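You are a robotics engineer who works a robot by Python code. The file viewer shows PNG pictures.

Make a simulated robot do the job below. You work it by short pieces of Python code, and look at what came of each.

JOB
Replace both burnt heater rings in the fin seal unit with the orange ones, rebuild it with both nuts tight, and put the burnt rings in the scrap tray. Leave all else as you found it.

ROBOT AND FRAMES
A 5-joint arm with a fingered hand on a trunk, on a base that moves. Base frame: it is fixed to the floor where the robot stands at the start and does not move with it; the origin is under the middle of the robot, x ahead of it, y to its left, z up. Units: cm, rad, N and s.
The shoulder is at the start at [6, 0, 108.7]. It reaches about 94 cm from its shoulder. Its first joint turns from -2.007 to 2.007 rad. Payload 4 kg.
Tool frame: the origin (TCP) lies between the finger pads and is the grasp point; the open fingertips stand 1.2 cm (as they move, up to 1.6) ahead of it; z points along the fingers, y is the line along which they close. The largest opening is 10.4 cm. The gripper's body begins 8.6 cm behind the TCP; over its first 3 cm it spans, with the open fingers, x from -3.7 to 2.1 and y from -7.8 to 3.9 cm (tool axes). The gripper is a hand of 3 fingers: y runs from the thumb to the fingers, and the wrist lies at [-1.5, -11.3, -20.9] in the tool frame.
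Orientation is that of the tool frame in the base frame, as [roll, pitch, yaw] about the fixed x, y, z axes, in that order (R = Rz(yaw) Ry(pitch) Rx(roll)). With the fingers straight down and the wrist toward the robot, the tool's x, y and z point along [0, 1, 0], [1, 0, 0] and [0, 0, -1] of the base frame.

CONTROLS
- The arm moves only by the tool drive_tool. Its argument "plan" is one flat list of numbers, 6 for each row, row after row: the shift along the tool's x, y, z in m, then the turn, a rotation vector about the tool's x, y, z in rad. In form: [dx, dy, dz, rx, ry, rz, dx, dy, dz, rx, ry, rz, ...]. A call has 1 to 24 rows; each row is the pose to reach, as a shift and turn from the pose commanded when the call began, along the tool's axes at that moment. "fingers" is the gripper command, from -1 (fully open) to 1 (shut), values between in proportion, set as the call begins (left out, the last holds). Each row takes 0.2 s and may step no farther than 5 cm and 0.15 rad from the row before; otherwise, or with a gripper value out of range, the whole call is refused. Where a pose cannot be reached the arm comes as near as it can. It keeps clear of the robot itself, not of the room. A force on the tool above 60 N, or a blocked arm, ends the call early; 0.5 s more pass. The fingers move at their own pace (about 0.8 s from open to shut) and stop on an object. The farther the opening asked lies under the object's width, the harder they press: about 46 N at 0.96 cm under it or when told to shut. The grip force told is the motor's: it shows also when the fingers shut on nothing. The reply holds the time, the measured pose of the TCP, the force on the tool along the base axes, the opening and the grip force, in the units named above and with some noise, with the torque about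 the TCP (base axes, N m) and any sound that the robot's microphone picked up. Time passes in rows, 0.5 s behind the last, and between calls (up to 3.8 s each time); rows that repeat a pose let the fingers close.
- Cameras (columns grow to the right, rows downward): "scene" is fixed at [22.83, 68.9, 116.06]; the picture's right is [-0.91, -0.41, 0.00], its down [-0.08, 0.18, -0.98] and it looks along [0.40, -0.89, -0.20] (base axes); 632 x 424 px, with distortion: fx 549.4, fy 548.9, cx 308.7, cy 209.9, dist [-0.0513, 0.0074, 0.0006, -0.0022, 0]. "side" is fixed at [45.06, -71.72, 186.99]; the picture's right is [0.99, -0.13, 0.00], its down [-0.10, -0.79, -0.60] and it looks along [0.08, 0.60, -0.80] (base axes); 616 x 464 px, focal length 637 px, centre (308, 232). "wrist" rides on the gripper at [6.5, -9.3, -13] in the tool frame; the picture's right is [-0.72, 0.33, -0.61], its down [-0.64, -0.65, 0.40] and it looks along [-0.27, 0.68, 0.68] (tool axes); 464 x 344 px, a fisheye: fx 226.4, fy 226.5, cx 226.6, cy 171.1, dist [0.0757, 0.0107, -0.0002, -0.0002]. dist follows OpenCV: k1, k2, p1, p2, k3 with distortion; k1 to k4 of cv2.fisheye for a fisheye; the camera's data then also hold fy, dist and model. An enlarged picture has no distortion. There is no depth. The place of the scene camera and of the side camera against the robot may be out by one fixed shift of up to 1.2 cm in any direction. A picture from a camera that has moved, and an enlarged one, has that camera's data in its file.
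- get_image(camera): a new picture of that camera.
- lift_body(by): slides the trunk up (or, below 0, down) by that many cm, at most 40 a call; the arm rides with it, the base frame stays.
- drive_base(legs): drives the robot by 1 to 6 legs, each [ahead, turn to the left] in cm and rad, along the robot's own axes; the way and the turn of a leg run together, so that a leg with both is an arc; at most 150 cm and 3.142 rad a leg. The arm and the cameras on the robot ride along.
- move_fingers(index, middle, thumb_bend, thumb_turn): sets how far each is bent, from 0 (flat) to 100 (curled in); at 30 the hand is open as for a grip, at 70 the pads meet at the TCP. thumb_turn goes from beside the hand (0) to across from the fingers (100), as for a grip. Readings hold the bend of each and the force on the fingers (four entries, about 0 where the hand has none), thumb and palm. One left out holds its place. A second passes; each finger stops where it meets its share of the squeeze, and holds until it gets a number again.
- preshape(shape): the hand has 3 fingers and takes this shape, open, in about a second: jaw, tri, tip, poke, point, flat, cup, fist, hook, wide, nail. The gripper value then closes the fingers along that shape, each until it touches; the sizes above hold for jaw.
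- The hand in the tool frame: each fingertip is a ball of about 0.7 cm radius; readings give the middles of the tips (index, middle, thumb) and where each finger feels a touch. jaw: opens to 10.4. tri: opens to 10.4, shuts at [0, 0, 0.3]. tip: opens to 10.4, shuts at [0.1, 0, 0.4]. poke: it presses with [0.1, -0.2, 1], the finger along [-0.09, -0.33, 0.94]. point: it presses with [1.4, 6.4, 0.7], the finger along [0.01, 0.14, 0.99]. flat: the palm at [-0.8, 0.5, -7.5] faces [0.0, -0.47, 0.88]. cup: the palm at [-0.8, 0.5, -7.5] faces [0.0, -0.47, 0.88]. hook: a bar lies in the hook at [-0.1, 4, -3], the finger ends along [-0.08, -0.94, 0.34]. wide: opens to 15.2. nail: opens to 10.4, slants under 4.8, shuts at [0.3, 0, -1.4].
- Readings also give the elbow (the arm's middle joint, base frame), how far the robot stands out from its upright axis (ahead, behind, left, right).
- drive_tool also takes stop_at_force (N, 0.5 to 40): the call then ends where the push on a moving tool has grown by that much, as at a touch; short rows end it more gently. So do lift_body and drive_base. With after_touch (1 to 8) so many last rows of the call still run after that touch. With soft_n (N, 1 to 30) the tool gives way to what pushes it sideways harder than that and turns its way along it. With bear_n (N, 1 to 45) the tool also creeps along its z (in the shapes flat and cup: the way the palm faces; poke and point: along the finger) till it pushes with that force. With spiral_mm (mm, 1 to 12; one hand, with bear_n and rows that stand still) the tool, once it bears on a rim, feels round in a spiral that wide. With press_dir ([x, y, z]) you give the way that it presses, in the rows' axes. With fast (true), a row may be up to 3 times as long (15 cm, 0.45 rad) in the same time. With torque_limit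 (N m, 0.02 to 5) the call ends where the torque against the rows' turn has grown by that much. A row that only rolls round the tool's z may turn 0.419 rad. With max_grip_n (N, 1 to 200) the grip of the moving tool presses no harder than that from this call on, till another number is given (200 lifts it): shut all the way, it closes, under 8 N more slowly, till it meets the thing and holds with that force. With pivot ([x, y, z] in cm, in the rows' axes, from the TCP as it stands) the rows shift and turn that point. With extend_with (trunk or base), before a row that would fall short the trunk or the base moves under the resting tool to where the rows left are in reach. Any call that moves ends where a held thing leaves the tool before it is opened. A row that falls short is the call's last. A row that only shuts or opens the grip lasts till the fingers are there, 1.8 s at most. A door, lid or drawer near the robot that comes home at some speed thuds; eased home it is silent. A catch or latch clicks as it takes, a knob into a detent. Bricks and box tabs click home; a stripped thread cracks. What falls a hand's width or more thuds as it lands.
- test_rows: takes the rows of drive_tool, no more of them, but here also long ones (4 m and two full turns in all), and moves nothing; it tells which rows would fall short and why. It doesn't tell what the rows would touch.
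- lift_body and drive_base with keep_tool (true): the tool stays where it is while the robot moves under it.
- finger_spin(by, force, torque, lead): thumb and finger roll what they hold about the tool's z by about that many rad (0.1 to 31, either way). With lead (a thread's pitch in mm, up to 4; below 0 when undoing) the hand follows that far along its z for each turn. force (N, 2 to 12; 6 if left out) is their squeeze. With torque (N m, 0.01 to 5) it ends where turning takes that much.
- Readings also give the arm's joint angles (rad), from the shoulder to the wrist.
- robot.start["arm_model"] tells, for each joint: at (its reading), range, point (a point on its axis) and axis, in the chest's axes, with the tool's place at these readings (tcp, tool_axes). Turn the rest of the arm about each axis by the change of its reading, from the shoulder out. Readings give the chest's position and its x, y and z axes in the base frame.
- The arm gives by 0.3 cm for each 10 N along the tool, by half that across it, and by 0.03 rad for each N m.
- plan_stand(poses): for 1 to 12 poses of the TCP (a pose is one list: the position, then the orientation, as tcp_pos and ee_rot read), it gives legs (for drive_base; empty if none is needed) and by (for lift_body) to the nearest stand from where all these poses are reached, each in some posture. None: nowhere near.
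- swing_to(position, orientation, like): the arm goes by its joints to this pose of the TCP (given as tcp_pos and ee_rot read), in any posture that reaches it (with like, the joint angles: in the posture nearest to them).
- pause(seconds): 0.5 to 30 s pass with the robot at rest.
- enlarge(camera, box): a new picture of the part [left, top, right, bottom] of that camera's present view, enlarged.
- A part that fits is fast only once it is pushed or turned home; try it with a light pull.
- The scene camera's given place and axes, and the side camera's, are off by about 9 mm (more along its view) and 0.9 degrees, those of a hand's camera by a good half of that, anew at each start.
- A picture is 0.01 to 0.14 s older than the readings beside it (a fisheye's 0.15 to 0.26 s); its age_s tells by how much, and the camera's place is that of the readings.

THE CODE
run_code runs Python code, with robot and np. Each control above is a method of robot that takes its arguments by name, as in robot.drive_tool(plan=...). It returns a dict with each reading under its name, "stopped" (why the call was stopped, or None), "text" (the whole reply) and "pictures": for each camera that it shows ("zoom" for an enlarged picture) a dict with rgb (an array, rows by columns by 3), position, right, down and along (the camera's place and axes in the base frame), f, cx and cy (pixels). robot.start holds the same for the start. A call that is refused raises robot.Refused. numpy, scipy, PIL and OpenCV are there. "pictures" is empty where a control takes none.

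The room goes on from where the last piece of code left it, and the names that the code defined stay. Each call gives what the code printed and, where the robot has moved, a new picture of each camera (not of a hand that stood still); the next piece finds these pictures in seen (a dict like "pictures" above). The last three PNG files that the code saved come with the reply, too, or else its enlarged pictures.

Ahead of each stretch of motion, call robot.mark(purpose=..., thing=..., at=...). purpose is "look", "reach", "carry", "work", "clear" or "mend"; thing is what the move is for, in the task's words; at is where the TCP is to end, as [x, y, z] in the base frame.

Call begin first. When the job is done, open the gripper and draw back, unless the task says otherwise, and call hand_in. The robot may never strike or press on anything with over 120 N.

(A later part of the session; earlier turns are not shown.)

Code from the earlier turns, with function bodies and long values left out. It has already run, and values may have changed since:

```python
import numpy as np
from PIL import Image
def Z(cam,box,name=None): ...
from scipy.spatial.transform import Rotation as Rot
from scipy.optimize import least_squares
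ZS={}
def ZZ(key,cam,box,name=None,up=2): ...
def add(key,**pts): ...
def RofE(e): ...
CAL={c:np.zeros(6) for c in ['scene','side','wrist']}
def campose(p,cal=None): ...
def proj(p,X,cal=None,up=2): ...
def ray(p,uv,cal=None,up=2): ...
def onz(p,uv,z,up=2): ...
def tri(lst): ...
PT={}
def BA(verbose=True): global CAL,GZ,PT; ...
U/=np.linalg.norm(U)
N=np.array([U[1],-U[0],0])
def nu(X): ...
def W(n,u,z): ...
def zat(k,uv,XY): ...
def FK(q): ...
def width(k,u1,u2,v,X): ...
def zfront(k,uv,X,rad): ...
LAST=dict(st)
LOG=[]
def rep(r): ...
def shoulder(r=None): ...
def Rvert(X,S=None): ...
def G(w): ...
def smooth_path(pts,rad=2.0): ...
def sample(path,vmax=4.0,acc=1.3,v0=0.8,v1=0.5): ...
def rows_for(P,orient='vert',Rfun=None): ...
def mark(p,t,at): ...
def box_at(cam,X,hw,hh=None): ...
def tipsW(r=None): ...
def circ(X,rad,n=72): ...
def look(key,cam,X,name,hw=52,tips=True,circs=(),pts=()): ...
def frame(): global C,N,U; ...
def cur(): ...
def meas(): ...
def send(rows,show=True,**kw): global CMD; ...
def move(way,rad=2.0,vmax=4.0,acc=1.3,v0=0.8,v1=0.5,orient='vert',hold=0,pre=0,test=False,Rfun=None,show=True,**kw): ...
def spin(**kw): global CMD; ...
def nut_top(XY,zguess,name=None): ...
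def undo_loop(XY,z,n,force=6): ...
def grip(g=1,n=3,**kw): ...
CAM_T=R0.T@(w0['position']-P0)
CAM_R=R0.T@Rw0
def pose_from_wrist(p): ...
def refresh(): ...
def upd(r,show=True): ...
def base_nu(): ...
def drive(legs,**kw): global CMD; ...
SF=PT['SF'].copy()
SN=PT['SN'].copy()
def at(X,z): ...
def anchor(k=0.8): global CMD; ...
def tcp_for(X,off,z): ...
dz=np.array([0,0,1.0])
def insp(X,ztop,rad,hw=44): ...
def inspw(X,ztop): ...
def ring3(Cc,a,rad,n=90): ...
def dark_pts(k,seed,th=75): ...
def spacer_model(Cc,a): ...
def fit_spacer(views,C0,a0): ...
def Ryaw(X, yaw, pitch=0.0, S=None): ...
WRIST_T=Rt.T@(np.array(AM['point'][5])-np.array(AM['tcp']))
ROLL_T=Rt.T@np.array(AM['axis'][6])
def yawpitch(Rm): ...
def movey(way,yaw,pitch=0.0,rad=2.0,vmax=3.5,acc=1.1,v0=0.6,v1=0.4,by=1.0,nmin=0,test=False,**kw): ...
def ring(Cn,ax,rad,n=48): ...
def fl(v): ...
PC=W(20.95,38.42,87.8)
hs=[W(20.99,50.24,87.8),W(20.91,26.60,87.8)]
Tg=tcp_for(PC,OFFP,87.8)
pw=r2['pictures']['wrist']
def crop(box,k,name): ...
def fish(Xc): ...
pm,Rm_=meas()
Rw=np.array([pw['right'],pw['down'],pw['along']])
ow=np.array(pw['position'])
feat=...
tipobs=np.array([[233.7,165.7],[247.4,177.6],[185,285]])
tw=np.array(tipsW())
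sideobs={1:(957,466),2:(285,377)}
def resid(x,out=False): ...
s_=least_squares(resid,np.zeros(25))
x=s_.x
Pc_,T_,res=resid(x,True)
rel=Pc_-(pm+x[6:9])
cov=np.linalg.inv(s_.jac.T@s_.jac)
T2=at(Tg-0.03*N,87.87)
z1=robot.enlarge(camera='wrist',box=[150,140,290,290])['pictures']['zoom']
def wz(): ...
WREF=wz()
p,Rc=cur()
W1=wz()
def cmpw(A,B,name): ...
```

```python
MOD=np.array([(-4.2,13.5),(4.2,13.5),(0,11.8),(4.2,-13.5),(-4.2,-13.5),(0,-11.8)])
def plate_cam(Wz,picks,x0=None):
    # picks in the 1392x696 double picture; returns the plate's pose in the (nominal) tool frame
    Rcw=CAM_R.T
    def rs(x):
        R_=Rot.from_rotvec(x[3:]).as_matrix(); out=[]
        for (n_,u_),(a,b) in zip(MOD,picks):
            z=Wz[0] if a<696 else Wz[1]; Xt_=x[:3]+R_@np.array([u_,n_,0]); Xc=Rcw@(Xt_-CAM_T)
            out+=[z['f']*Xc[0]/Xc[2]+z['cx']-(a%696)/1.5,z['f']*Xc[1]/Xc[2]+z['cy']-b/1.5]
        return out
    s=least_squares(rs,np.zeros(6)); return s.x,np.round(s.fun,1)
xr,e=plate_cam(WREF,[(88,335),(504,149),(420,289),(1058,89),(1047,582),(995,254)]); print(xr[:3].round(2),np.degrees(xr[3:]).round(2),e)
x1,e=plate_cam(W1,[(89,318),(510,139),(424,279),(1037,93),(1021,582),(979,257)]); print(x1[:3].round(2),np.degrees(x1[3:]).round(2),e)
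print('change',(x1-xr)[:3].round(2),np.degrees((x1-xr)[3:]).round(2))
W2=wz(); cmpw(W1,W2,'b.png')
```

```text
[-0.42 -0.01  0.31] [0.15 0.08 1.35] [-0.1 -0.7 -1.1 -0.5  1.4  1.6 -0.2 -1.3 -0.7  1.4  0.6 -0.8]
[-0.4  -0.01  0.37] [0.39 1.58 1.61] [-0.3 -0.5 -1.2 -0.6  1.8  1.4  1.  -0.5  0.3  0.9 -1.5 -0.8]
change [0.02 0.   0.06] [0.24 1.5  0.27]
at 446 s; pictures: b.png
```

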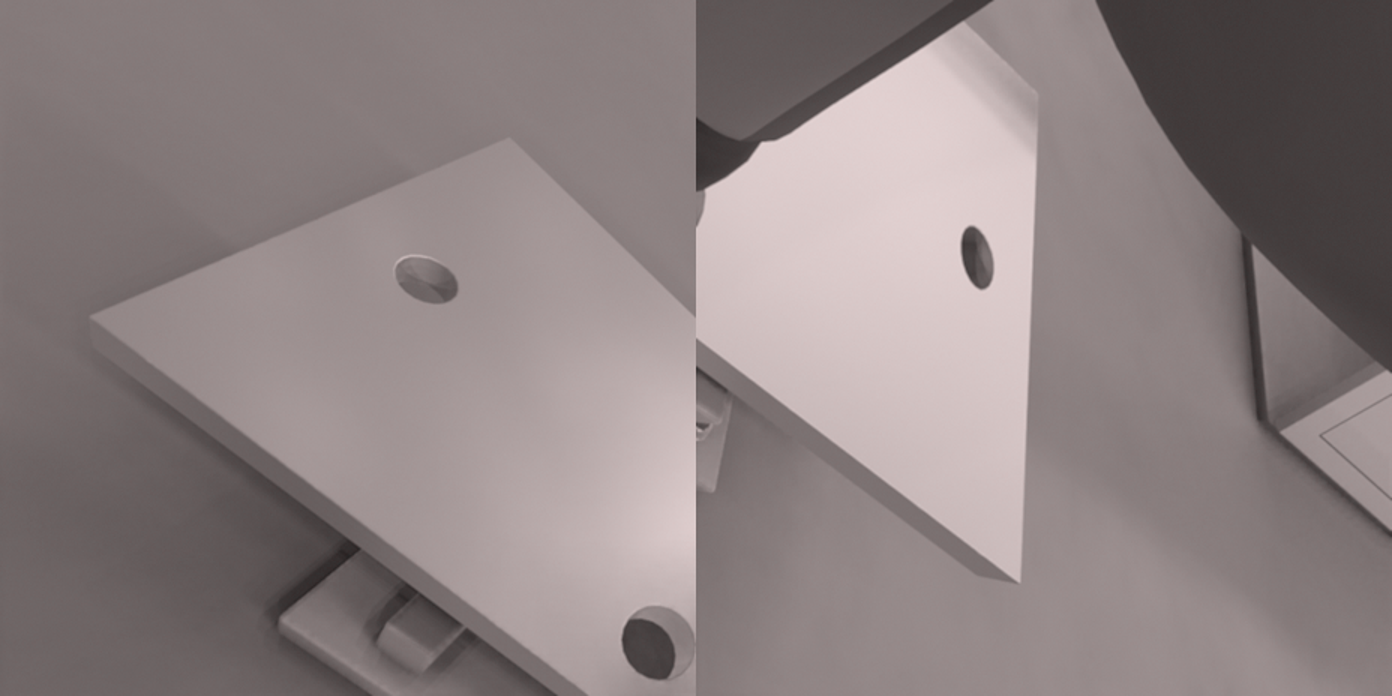

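```python
def plateR(yaw,pitch,roll):
    # columns: n-axis, u-axis, up; pitch>0: +u end up; roll>0: +n side up (deg)
    B=np.array([N,U,dz]).T
    return B@Rot.from_euler('ZXY',[yaw,pitch,-roll],degrees=True).as_matrix()
HOLES={'hL':(0,11.79),'hR':(0,-11.79),'DN':(-2.65,4.49),'DF':(2.65,4.49),'SN':(-2.65,-4.49),'SF':(2.65,-4.49),'cNR':(-4.2,-13.5),'cFR':(4.2,-13.5),'cNL':(-4.2,13.5),'cFL':(4.2,13.5)}
obs={'hR':(590,820),'DN':(496,331),'DF':(722,348),'SN':(481,588),'SF':(716,606),'cNR':(397,858),'cFR':(781,890)}
def rs(x):
    Rp=plateR(x[2],1.5,0); Cc=W(x[0],x[1],89.85)
    return np.concatenate([proj(ZS['s'],Cc+Rp@np.r_[HOLES[k],0])-np.array(v) for k,v in obs.items()])
s_=least_squares(rs,[20.7,38.4,0]); print(s_.x.round(2),s_.fun.round(1))
p,Rc=cur(); print('cmd yaw',yawpitch(Rc),'meas',yawpitch(meas()[1]),nu(p))
RTP=Rc.T@plateR(s_.x[2],1.5,-0.1); PTP=Rc.T@(W(s_.x[0],s_.x[1],89.85)-p); print(PTP)
print([ (k,nu(PT[k])) for k in ('nutL','nutR')], nu(SN),nu(SF))
Rt_=plateR(0,0,0)@RTP.T; X_=W(0,0,93.0)-Rt_@PTP
w=X_+Rt_@WRIST_T; a=Rt_@ROLL_T; a=a/np.hypot(a[0],a[1])
Sn=-50.05; t=(Sn-nu(w)[0])/(a@N); print('yaw,pitch',yawpitch(Rt_),'shoulder for level plate',nu(w+t*a))
print([ (l) for l in LOG[-3:]][0] if False else '')
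```

```text
[20.71 38.2  -0.43] [ 0.3 -0.4 -0.8  0.4  0.2  0.7  0.5 -0.3  0.4  0.4 -1.2 -0.4  0.7 -0.3]
cmd yaw (np.float64(0.7098832951512851), np.float64(1.2152575302020559e-15)) meas (np.float64(0.8175367949277603), np.float64(0.2058437850253046)) [20.92 38.47 89.87]
[-0.26590286 -0.21430719  0.02      ]
[('nutL', array([-0.  , 11.79, 94.95])), ('nutR', array([  0.  , -11.79,  94.95]))] [-2.66 -4.45 93.54] [ 2.64 -4.46 93.54]
yaw,pitch (np.float64(1.1361965699666825), np.float64(0.07022995517848253)) shoulder for level plate [-50.05  -0.34 165.41]
at 446 s; pictures: none, as the robot has not moved
```

```python
Sdes=W(-50.05,-0.34,0); sh=at(shoulder(),0)-Sdes
Tn=at(X_+sh,97.2); print(nu(Tn))
p,_=cur()
mark('carry','top plate',at(X_,97.2))
r=movey([at(p,94.0)-2.0*N,Tn],1.136,0.07,rad=4.0,vmax=2.2,acc=0.3,v0=0.3,v1=0.25)
W2=wz(); cmpw(W1,W2,'b.png')
print(LAST.get('touch'))
```

```text
[-0.18 36.7  97.2 ]
t 449.3 stop None | tcp [67.92 48.19 97.32] nu [-0.31 36.65 97.32] zaxis(n,u) [-0.0001 -0.026 ] yaw 1.10 F [-0.1, 0.7, -4.5] T [0.02, -0.02, 0.01] w 7.69 g 27.4
    tips [[0.65, 4.57, 0.43], [-1.04, 4.68, 0.34], [-0.09, -4.56, 0.31]] ff [18.0, 9.5, 0.0, 0.0, 27.3, 0.0] q [1.599, 0.229, 0.0, 2.136, 0.0, 0.131, -0.044]
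    extra {'touch': [[0.63, 4.23, 0.43], [-1.07, 4.19, 0.44], [0.05, -4.22, 0.34]], "joints allow a turn about the tool's z of": [0.0, 0.0]}
    meas-cmd (n,u,z) [-0.13 -0.05  0.12] rot [0.0018 0.0002 0.0005]
[[0.63, 4.23, 0.43], [-1.07, 4.19, 0.44], [0.05, -4.22, 0.34]]
at 449 s; pictures: scene, wrist, side, b.png
```

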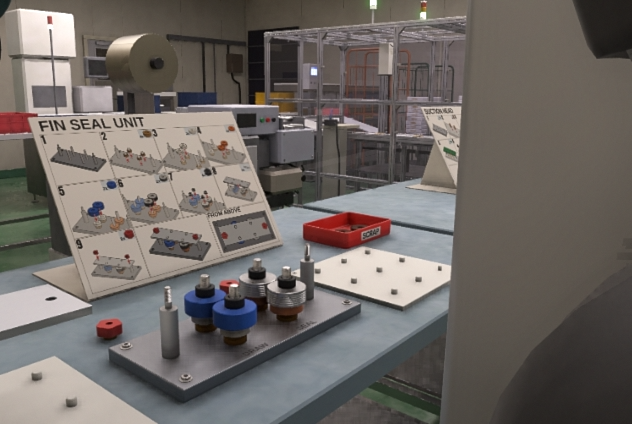

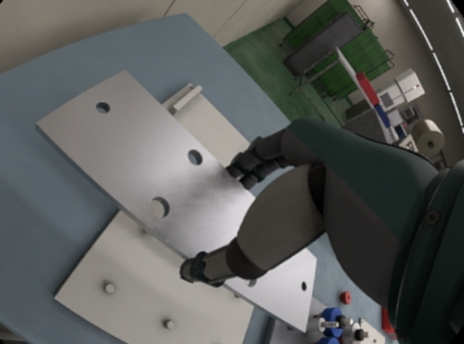

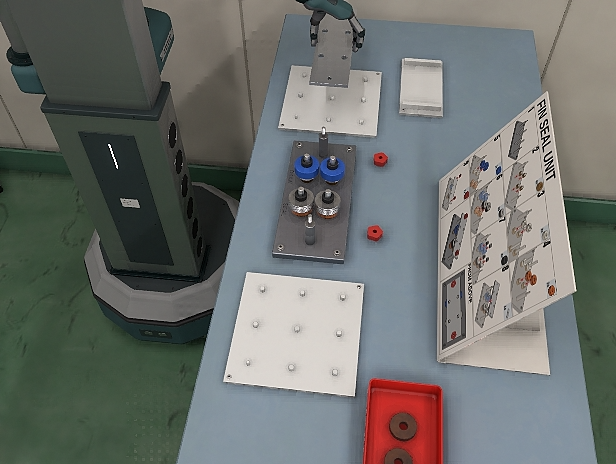

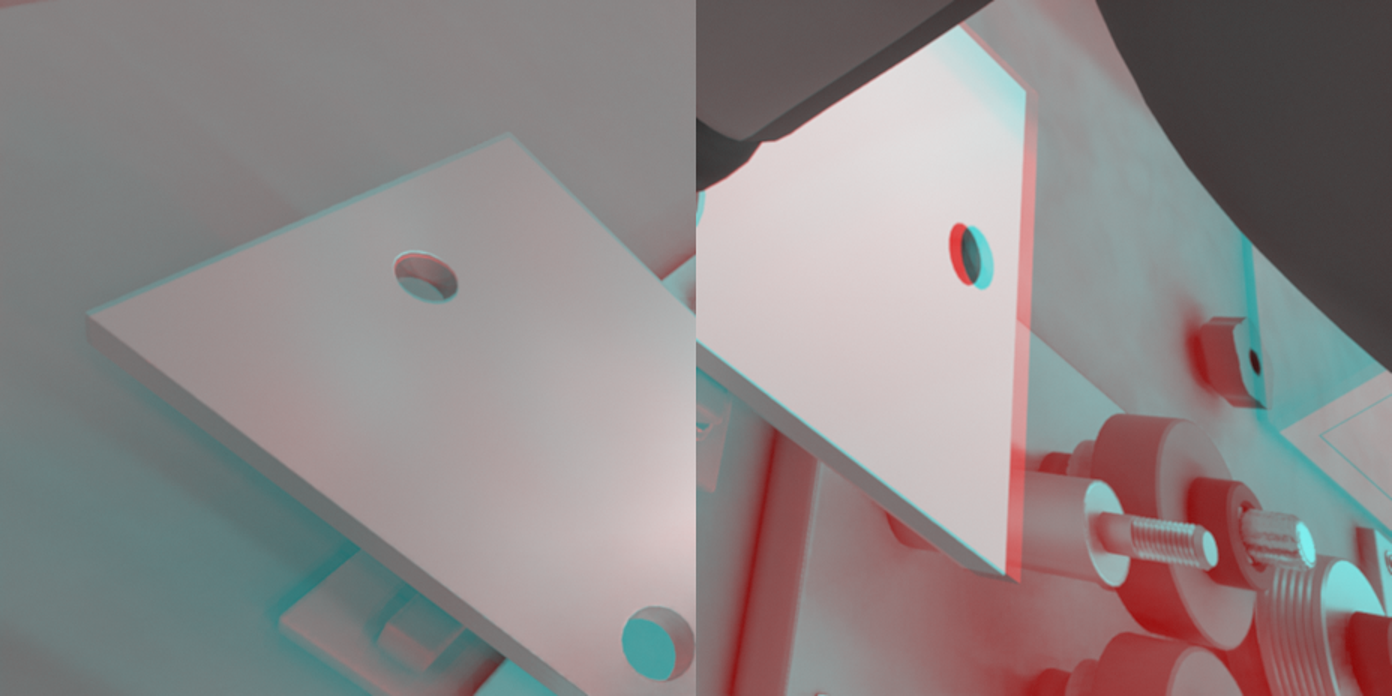

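```python
x2,e=plate_cam(W2,[(86,313),(511,132),(426,275),(1026,91),(1006,574),(965,253)]); print('change',(x2-xr)[:3].round(2),np.degrees((x2-xr)[3:]).round(2),e)
mark('carry','top plate',W(0.2,1.9,97.2))
r=drive([[-34.8,0.0]])
W3=wz(); cmpw(W2,W3,'c.png')
p,Rc=cur(); Cc=p+Rc@PTP; Rp=Rc@RTP
pts=[Cc+Rp@np.r_[v,0] for v in HOLES.values()]
look('s','side',Cc,'a.png',hw=84,tips=False,pts=pts)
look('c','scene',Cc,'b.png',hw=125,tips=False,pts=pts)
```

```text
change [0.01 0.02 0.1 ] [0.08 2.52 0.02] [ 0.  -0.5 -1.1 -0.5  1.1  1.1  0.2 -0.6 -0.2  0.8 -0.1 -0.4]
t 452.3 stop None | tcp [58.96 13.43 97.4 ] nu [ 0.15  0.76 97.4 ] zaxis(n,u) [ 0.0043 -0.0279] yaw 1.40 F [-0.4, 0.7, -4.2] T [0.0, -0.02, -0.01] w 7.69 g 28.1
    tips [[0.65, 4.57, 0.43], [-1.04, 4.68, 0.34], [0.0, -4.42, 0.32]] ff [17.8, 9.3, 0.0, 0.0, 27.1, 0.0] q [1.599, 0.225, 0.0, 2.14, 0.0, 0.126, -0.047]
    extra {'touch': [[0.58, 4.19, 0.41], [-1.16, 4.17, 0.42], [0.0, -4.14, 0.28]]}
    meas-cmd [-0.2  -0.16  0.2 ]
(array([-49.85,  -5.8 ]), np.float64(90.84), array([-49.94,   0.2 ]))
at 452 s; pictures: scene, wrist, side, c.png, a.png, b.png
```

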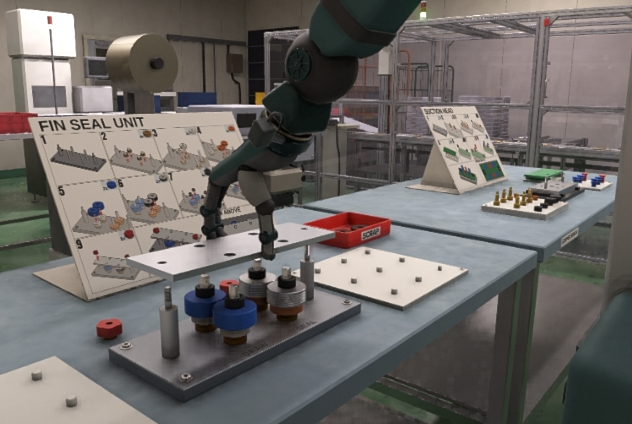

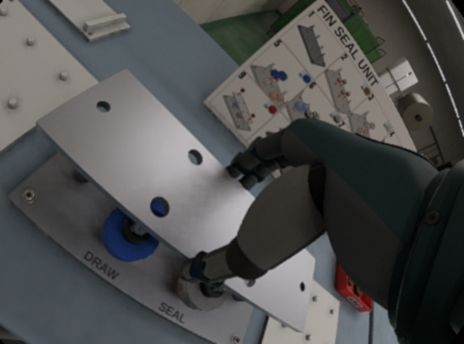

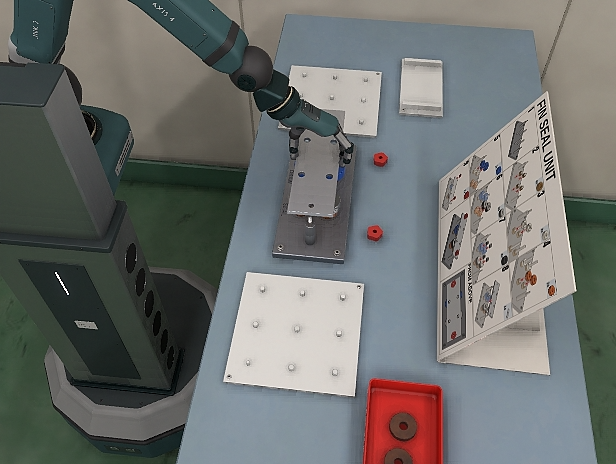

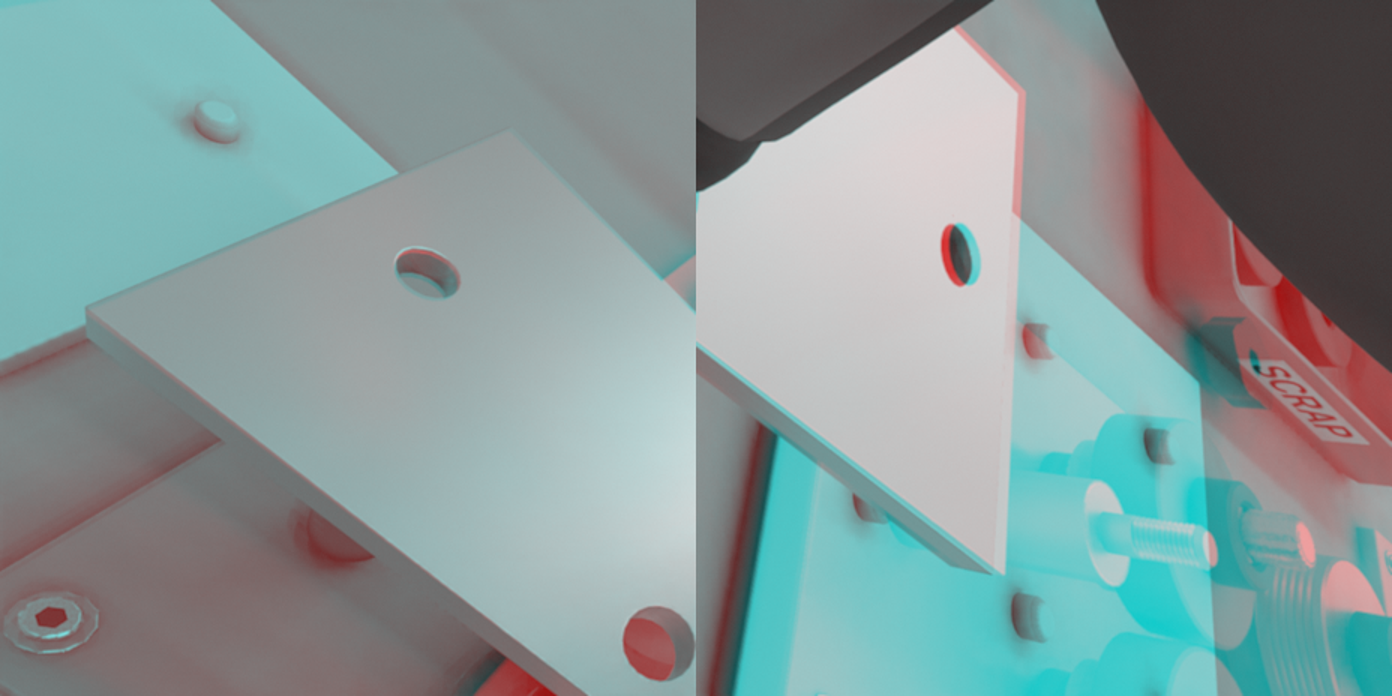

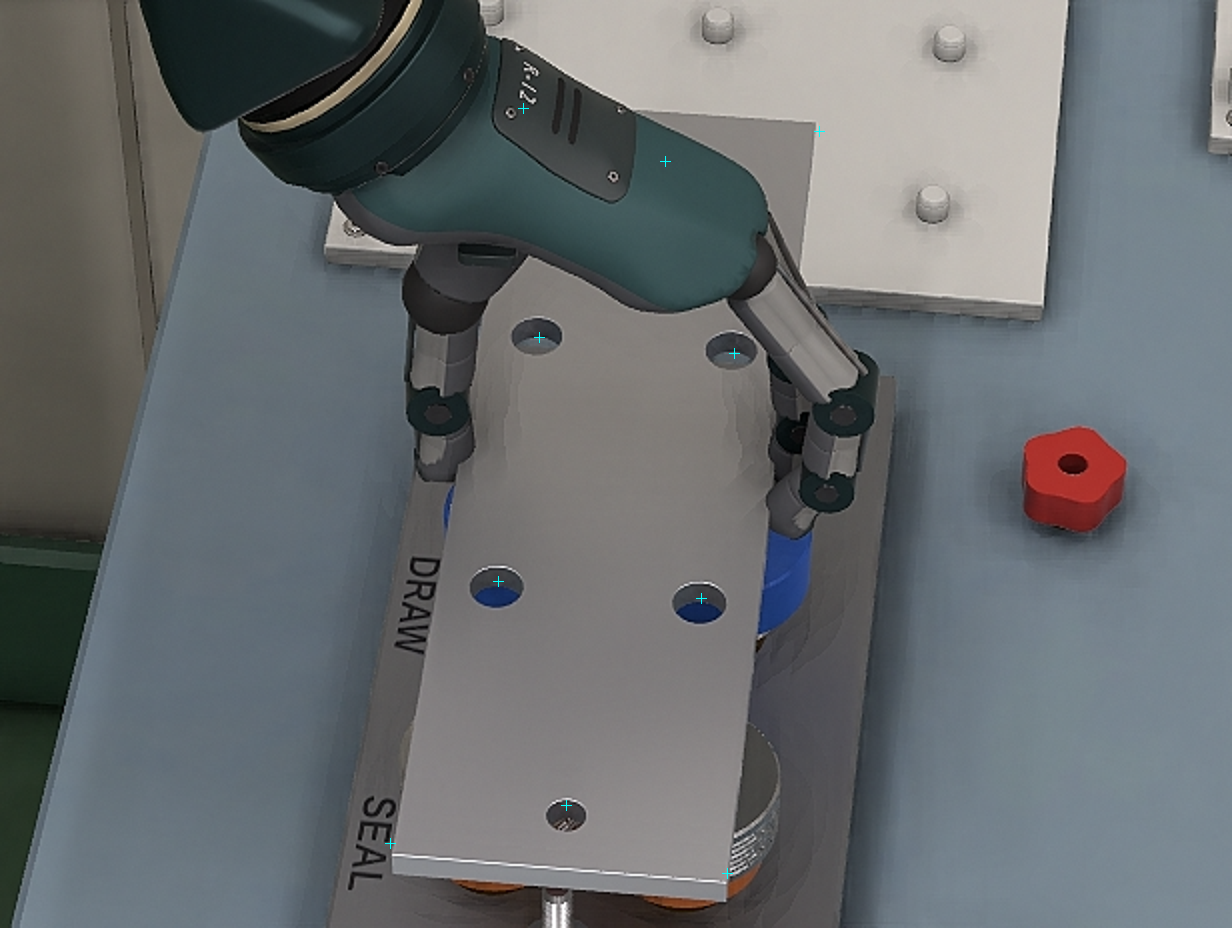

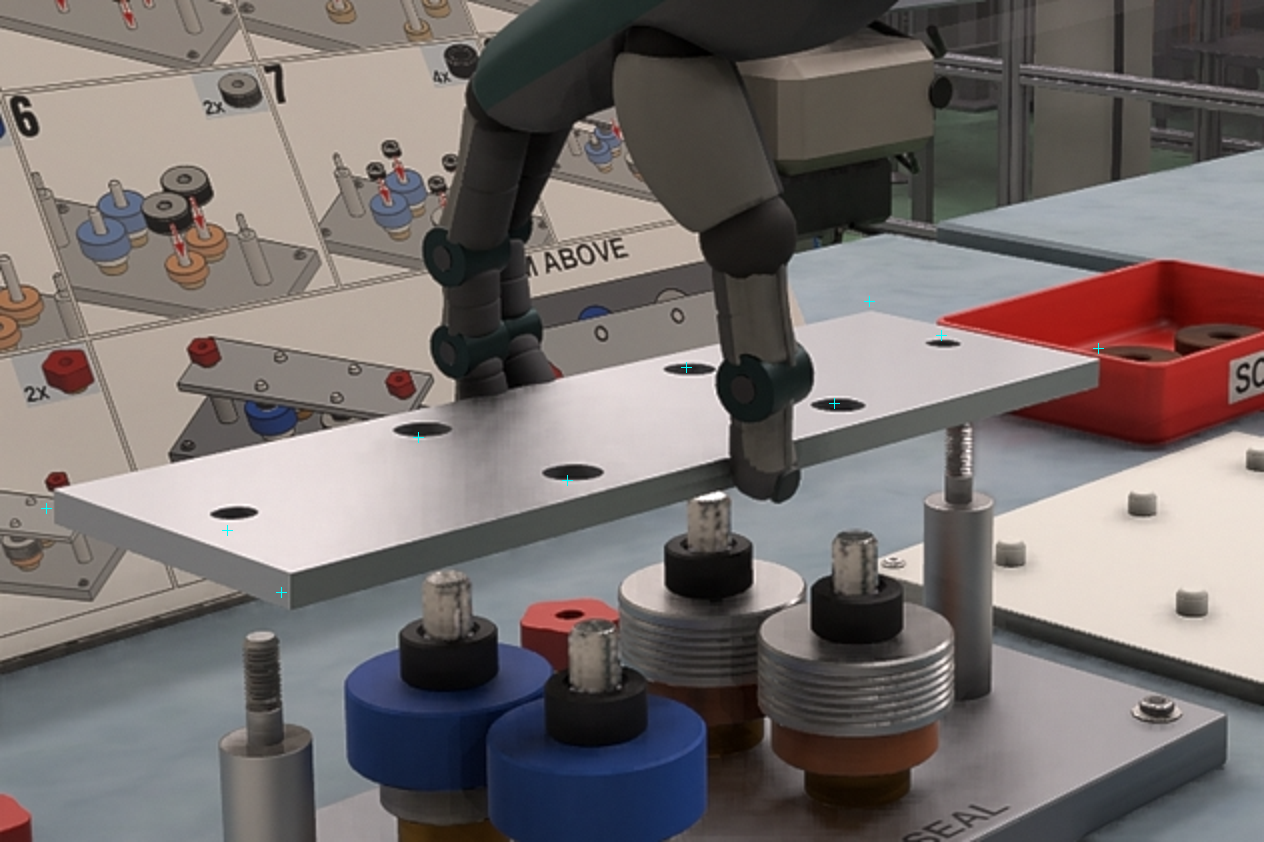

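```python
def fit_plate(obs,x0):
    def rs(x):
        Rp=plateR(*x[3:6]); Cc=W(*x[:3]); out=[]
        for key,o in obs.items():
            for k,v in o.items():
                m=np.r_[HOLES[k],0]
                if k[0]=='c': m=m*np.array([1+x[6],1+x[7],1])
                out+=list((proj(ZS[key],Cc+Rp@m)-np.array(v))*(0.6 if k[0]=='c' else 1))
        return np.r_[out,x[6]*30,x[7]*30]
    s=least_squares(rs,np.r_[x0,0,0]); print('plate',s.x.round(3),'res',s.fun.round(1)); return s.x[:6]
obs={'s':{'hR':(566,815),'DN':(536,336),'DF':(730,350),'SN':(496,586),'SF':(699,602),'cNR':(392,853),'cFR':(727,883),'cFL':(815,123)},
     'c':{'hL':(234,512.5),'DF':(422,429),'DN':(573,472),'SF':(689,369),'SN':(838,404.5),'hR':(943,343),'cFL':(55,490),'cNL':(290,573),'cNR':(1099,360),'cFR':(870,311)}}
xp=fit_plate(obs,[0,0.6,97.2,0,1,0])
p,Rc=cur()
RTP=Rc.T@plateR(*xp[3:6]); PTP=Rc.T@(W(*xp[:3])-p); print(PTP.round(2))
def tool_for(Cc,yaw=0.0,roll=0.0):
    def f(v):
        R_=Ryaw(v[2:5],v[0],v[1]); e=Rot.from_matrix(np.array([N,U,dz])@R_@RTP).as_euler('ZXY',degrees=True)
        return np.r_[e[0]-yaw,-e[2]-roll,v[2:5]+R_@PTP-Cc]
    v=least_squares(f,np.r_[1,0,Cc]).x; R_=Ryaw(v[2:5],v[0],v[1])
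    print('tool yaw,pitch',v[:2].round(2),'plate ypr',Rot.from_matrix(np.array([N,U,dz])@R_@RTP).as_euler('ZXY',degrees=True).round(2),nu(v[2:5]))
    return v[2:5],v[0],v[1]
Th,yh,ph=tool_for(W(0,0,96.2))
```

```text
plate [ 0.079  0.558 97.252  0.403  1.554  0.206 -0.005 -0.003] res [ 0.3 -0.5  0.4 -0.7  1.3 -0.1  0.4 -0.2  0.6 -0.1 -0.1  0.2 -0.2 -1.  -0.1 -0.6  0.2  0.4  0.8  0.4  0.6  0.2  0.7  0.3  0.2  0.5  0.4  0.4 -0.5 -0.3  0.5
 -0.4  0.1 -0.5  0.4  0.1 -0.1 -0.1]
[-0.36 -0.27 -0.04]
tool yaw,pitch [ 0.86 -0.14] plate ypr [0.  1.4 0. ] [ 0.27  0.36 96.15]
at 452 s; pictures: none, as the robot has not moved
```

```python
mark('carry','top plate',Th)
r=movey([Th],yh,ph,vmax=0.5,acc=0.12,v0=0.2,v1=0.15,nmin=4)
p,Rc=cur(); Cc=p+Rc@PTP; Rp=Rc@RTP
pts=[Cc+Rp@np.r_[v,0] for v in HOLES.values()]
look('s','side',Cc,'a.png',hw=84,tips=False)
look('cL','scene',W(0,10,95),'b.png',hw=60,tips=False,pts=[at(PT['nutL'],94.64)])
look('cR','scene',W(0,-9,95),'c.png',hw=52,tips=False,pts=[at(PT['nutR'],94.64)])
```

```text
t 454.2 stop None | tcp [58.74 12.98 96.24] nu [ 0.05  0.26 96.24] zaxis(n,u) [ 0.0012 -0.033 ] yaw 1.10 F [0.1, 0.8, -5.2] T [0.05, 0.0, -0.01] w 7.64 g 28.4
    tips [[0.65, 4.57, 0.43], [-1.04, 4.68, 0.34], [0.05, -4.61, 0.25]] ff [17.8, 9.1, 0.0, 0.0, 26.9, 0.0] q [1.613, 0.248, 0.0, 2.149, 0.0, 0.096, -0.056]
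    extra {'touch': [[0.53, 4.22, 0.41], [-1.01, 4.17, 0.47], [0.03, -4.19, 0.26]], "joints allow a turn about the tool's z of": [0.0, 0.0]}
    meas-cmd (n,u,z) [-0.22 -0.1   0.09] rot [-0.0031 -0.0042 -0.0042]
at 454 s; pictures: scene, wrist, side, a.png, b.png, c.png
```

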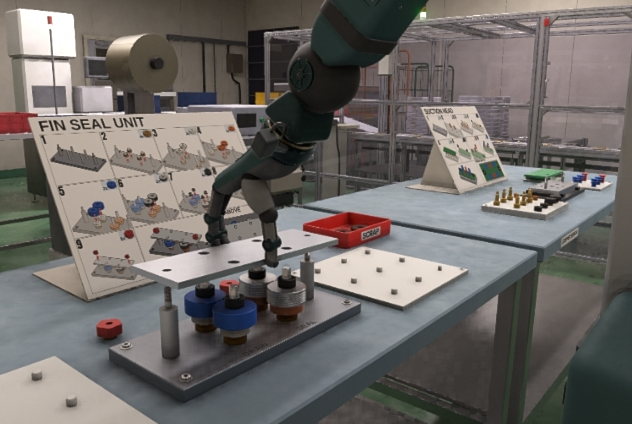

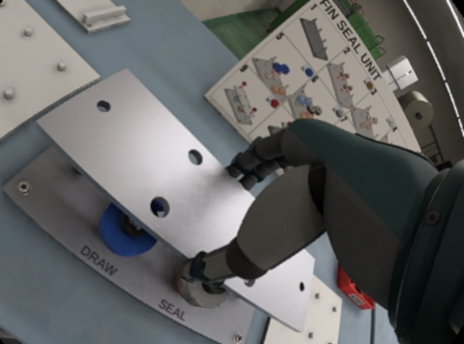

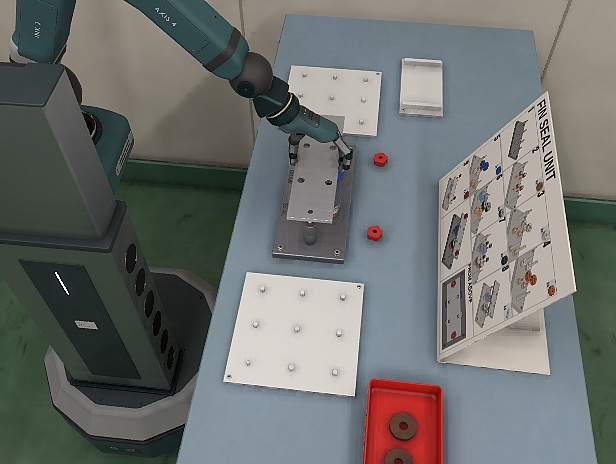

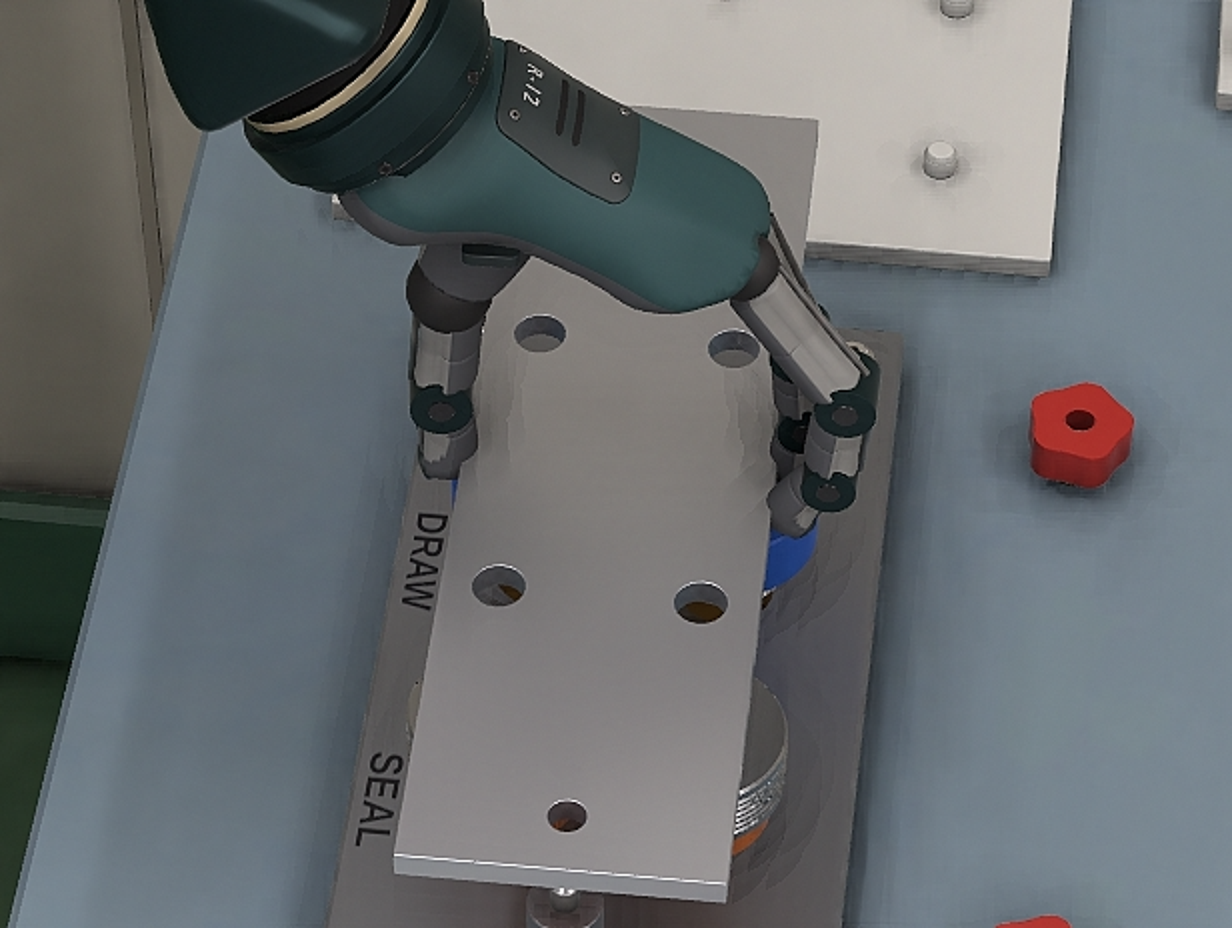

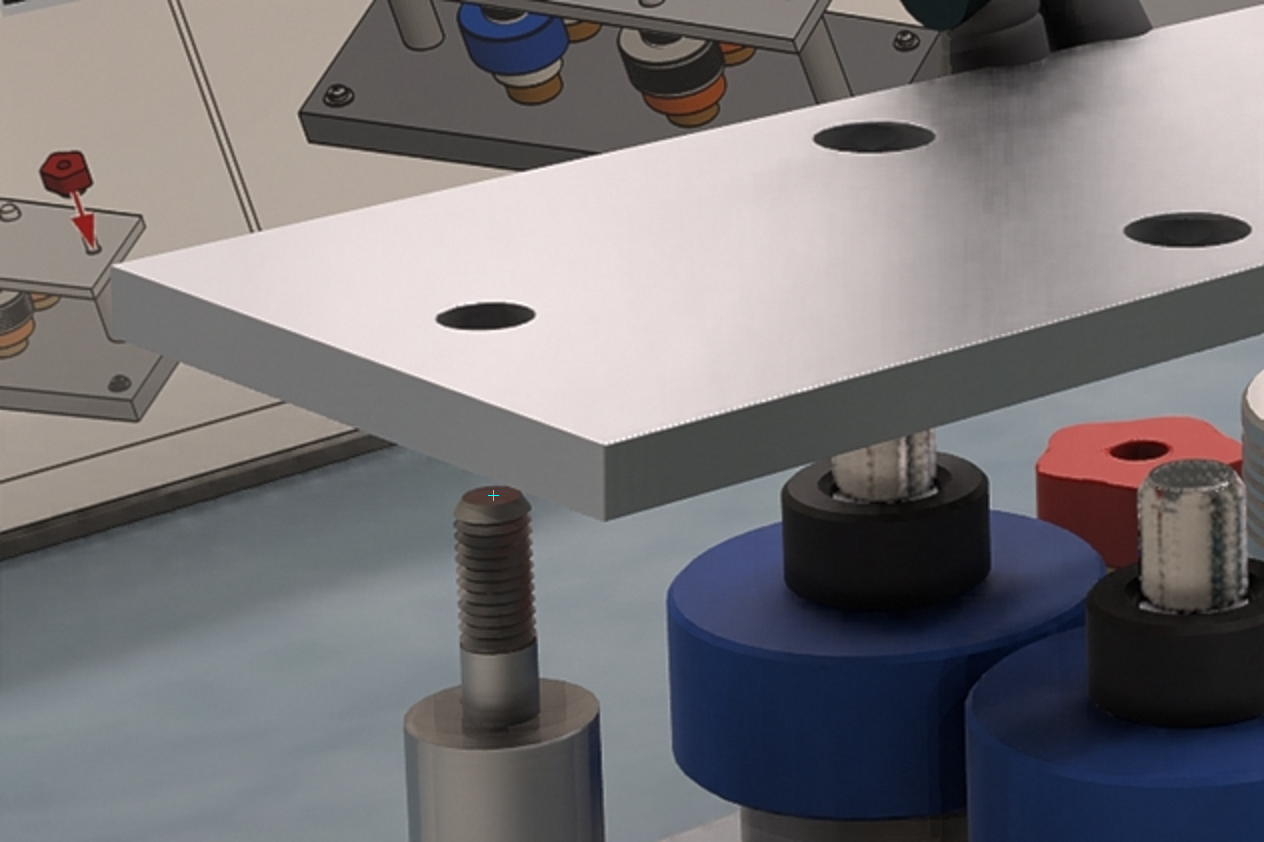

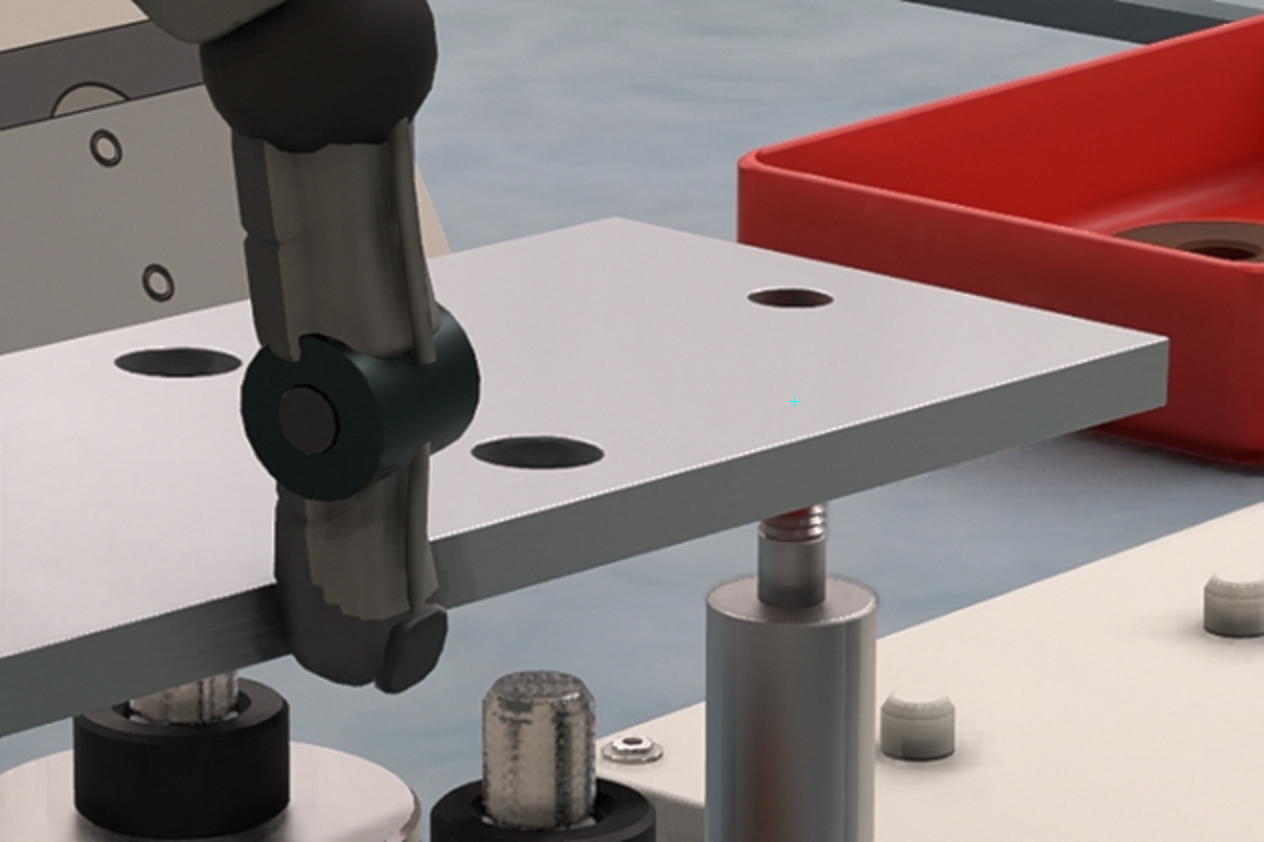

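```python
obs={'s':{'hR':(567,816),'DN':(539.5,333),'DF':(733.5,348),'SN':(498.5,585),'SF':(701,602),'cNR':(394,853),'cFR':(727,883),'cFL':(818,120)},
     'cL':{'hL':(485.5,316),'DF':(874,136.5),'DN':(1187,229.5),'cFL':(111,265),'cNL':(605,445)},
     'cR':{'SF':(178,362),'SN':(538,452),'hR':(790,297.5),'cNR':(1168,338),'cFR':(617,216)}}
xp=fit_plate(obs,[0,0,96.2,0,1,0])
Rp=plateR(*xp[3:6]); Cc=W(*xp[:3])
for k in ('hL','hR','SN','SF','DN','DF'): print(k,nu(Cc+Rp@np.r_[HOLES[k],-0.8]))
print({k:nu(v) for k,v in PT.items() if k[:1] in 'SDs'})
```

```text
plate [ 0.039 -0.007 96.224  0.15   1.725  0.177 -0.005 -0.002] res [ 0.3 -1.4  1.1 -0.4  1.2 -0.   0.7 -0.6  0.5 -0.7 -0.3  0.1 -0.4 -0.2  0.8 -0.8  0.4  0.3  0.7 -0.   1.3 -0.   0.5  0.1 -0.8 -0.3  0.   0.1 -0.6  0.5  0.7
  0.2  0.1 -0.2 -1.   0.1 -0.2 -0.1]
hL [ 0.01 11.8  95.78]
hR [  0.07 -11.77  95.07]
SN [-2.6  -4.48 95.28]
SF [ 2.7  -4.46 95.3 ]
DN [-2.62  4.5  95.55]
DF [ 2.68  4.51 95.57]
{'DF': array([ 2.62,  4.52, 93.54]), 'DN': array([-2.65,  4.52, 93.54]), 'SF': array([ 2.64, -4.46, 93.54]), 'SN': array([-2.66, -4.45, 93.54])}
at 454 s; pictures: none, as the robot has not moved
```

```python
p,_=cur(); d=-0.03*N
T=p+d-3.2*dz
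mark('carry','top plate',T)
r=move([p+d-0.2*dz,T],rad=0.1,vmax=0.35,acc=0.05,v0=0.15,v1=0.12,orient='keep',stop_at_force=7.5)
look('s','side',W(0,0,93),'a.png',hw=84,tips=False)
look('cL','scene',W(0,10,93),'b.png',hw=60,tips=False,pts=[at(PT['nutL'],93.03)])
look('cR','scene',W(0,-9,93),'c.png',hw=52,tips=False,pts=[at(PT['nutR'],93.03)])
```

```text
t 456.6 stop stopped in row 10: the force on the tool changed by as much as was asked; the commanded pose now lies on the row's line, as far along as the tool got | tcp [58.65 12.96 94.18] nu [-0.03  0.22 94.18] zaxis(n,u) [-0.0001 -0.031 ] yaw 0.99 F [0.1, -0.6, -4.3] T [0.04, -0.02, -0.03] w 7.59 g 27.9
    tips [[0.65, 4.57, 0.43], [-1.04, 4.6, 0.41], [0.06, -4.66, 0.28]] ff [18.8, 8.7, 0.1, 0.1, 26.7, 0.1] q [1.611, 0.288, 0.0, 2.164, 0.0, 0.044, -0.052]
    extra {'touch': [[0.79, 4.21, 0.43], [-1.16, 4.23, 0.49], [0.13, -4.19, 0.27]], "joints allow a turn about the tool's z of": [0.0, 0.0], 'stopped in row 10': "the force on the tool changed by as much as was asked; the commanded pose now lies on the row's line, as far along as the tool got"}
at 457 s; pictures: scene, wrist, side, a.png, b.png, c.png
```

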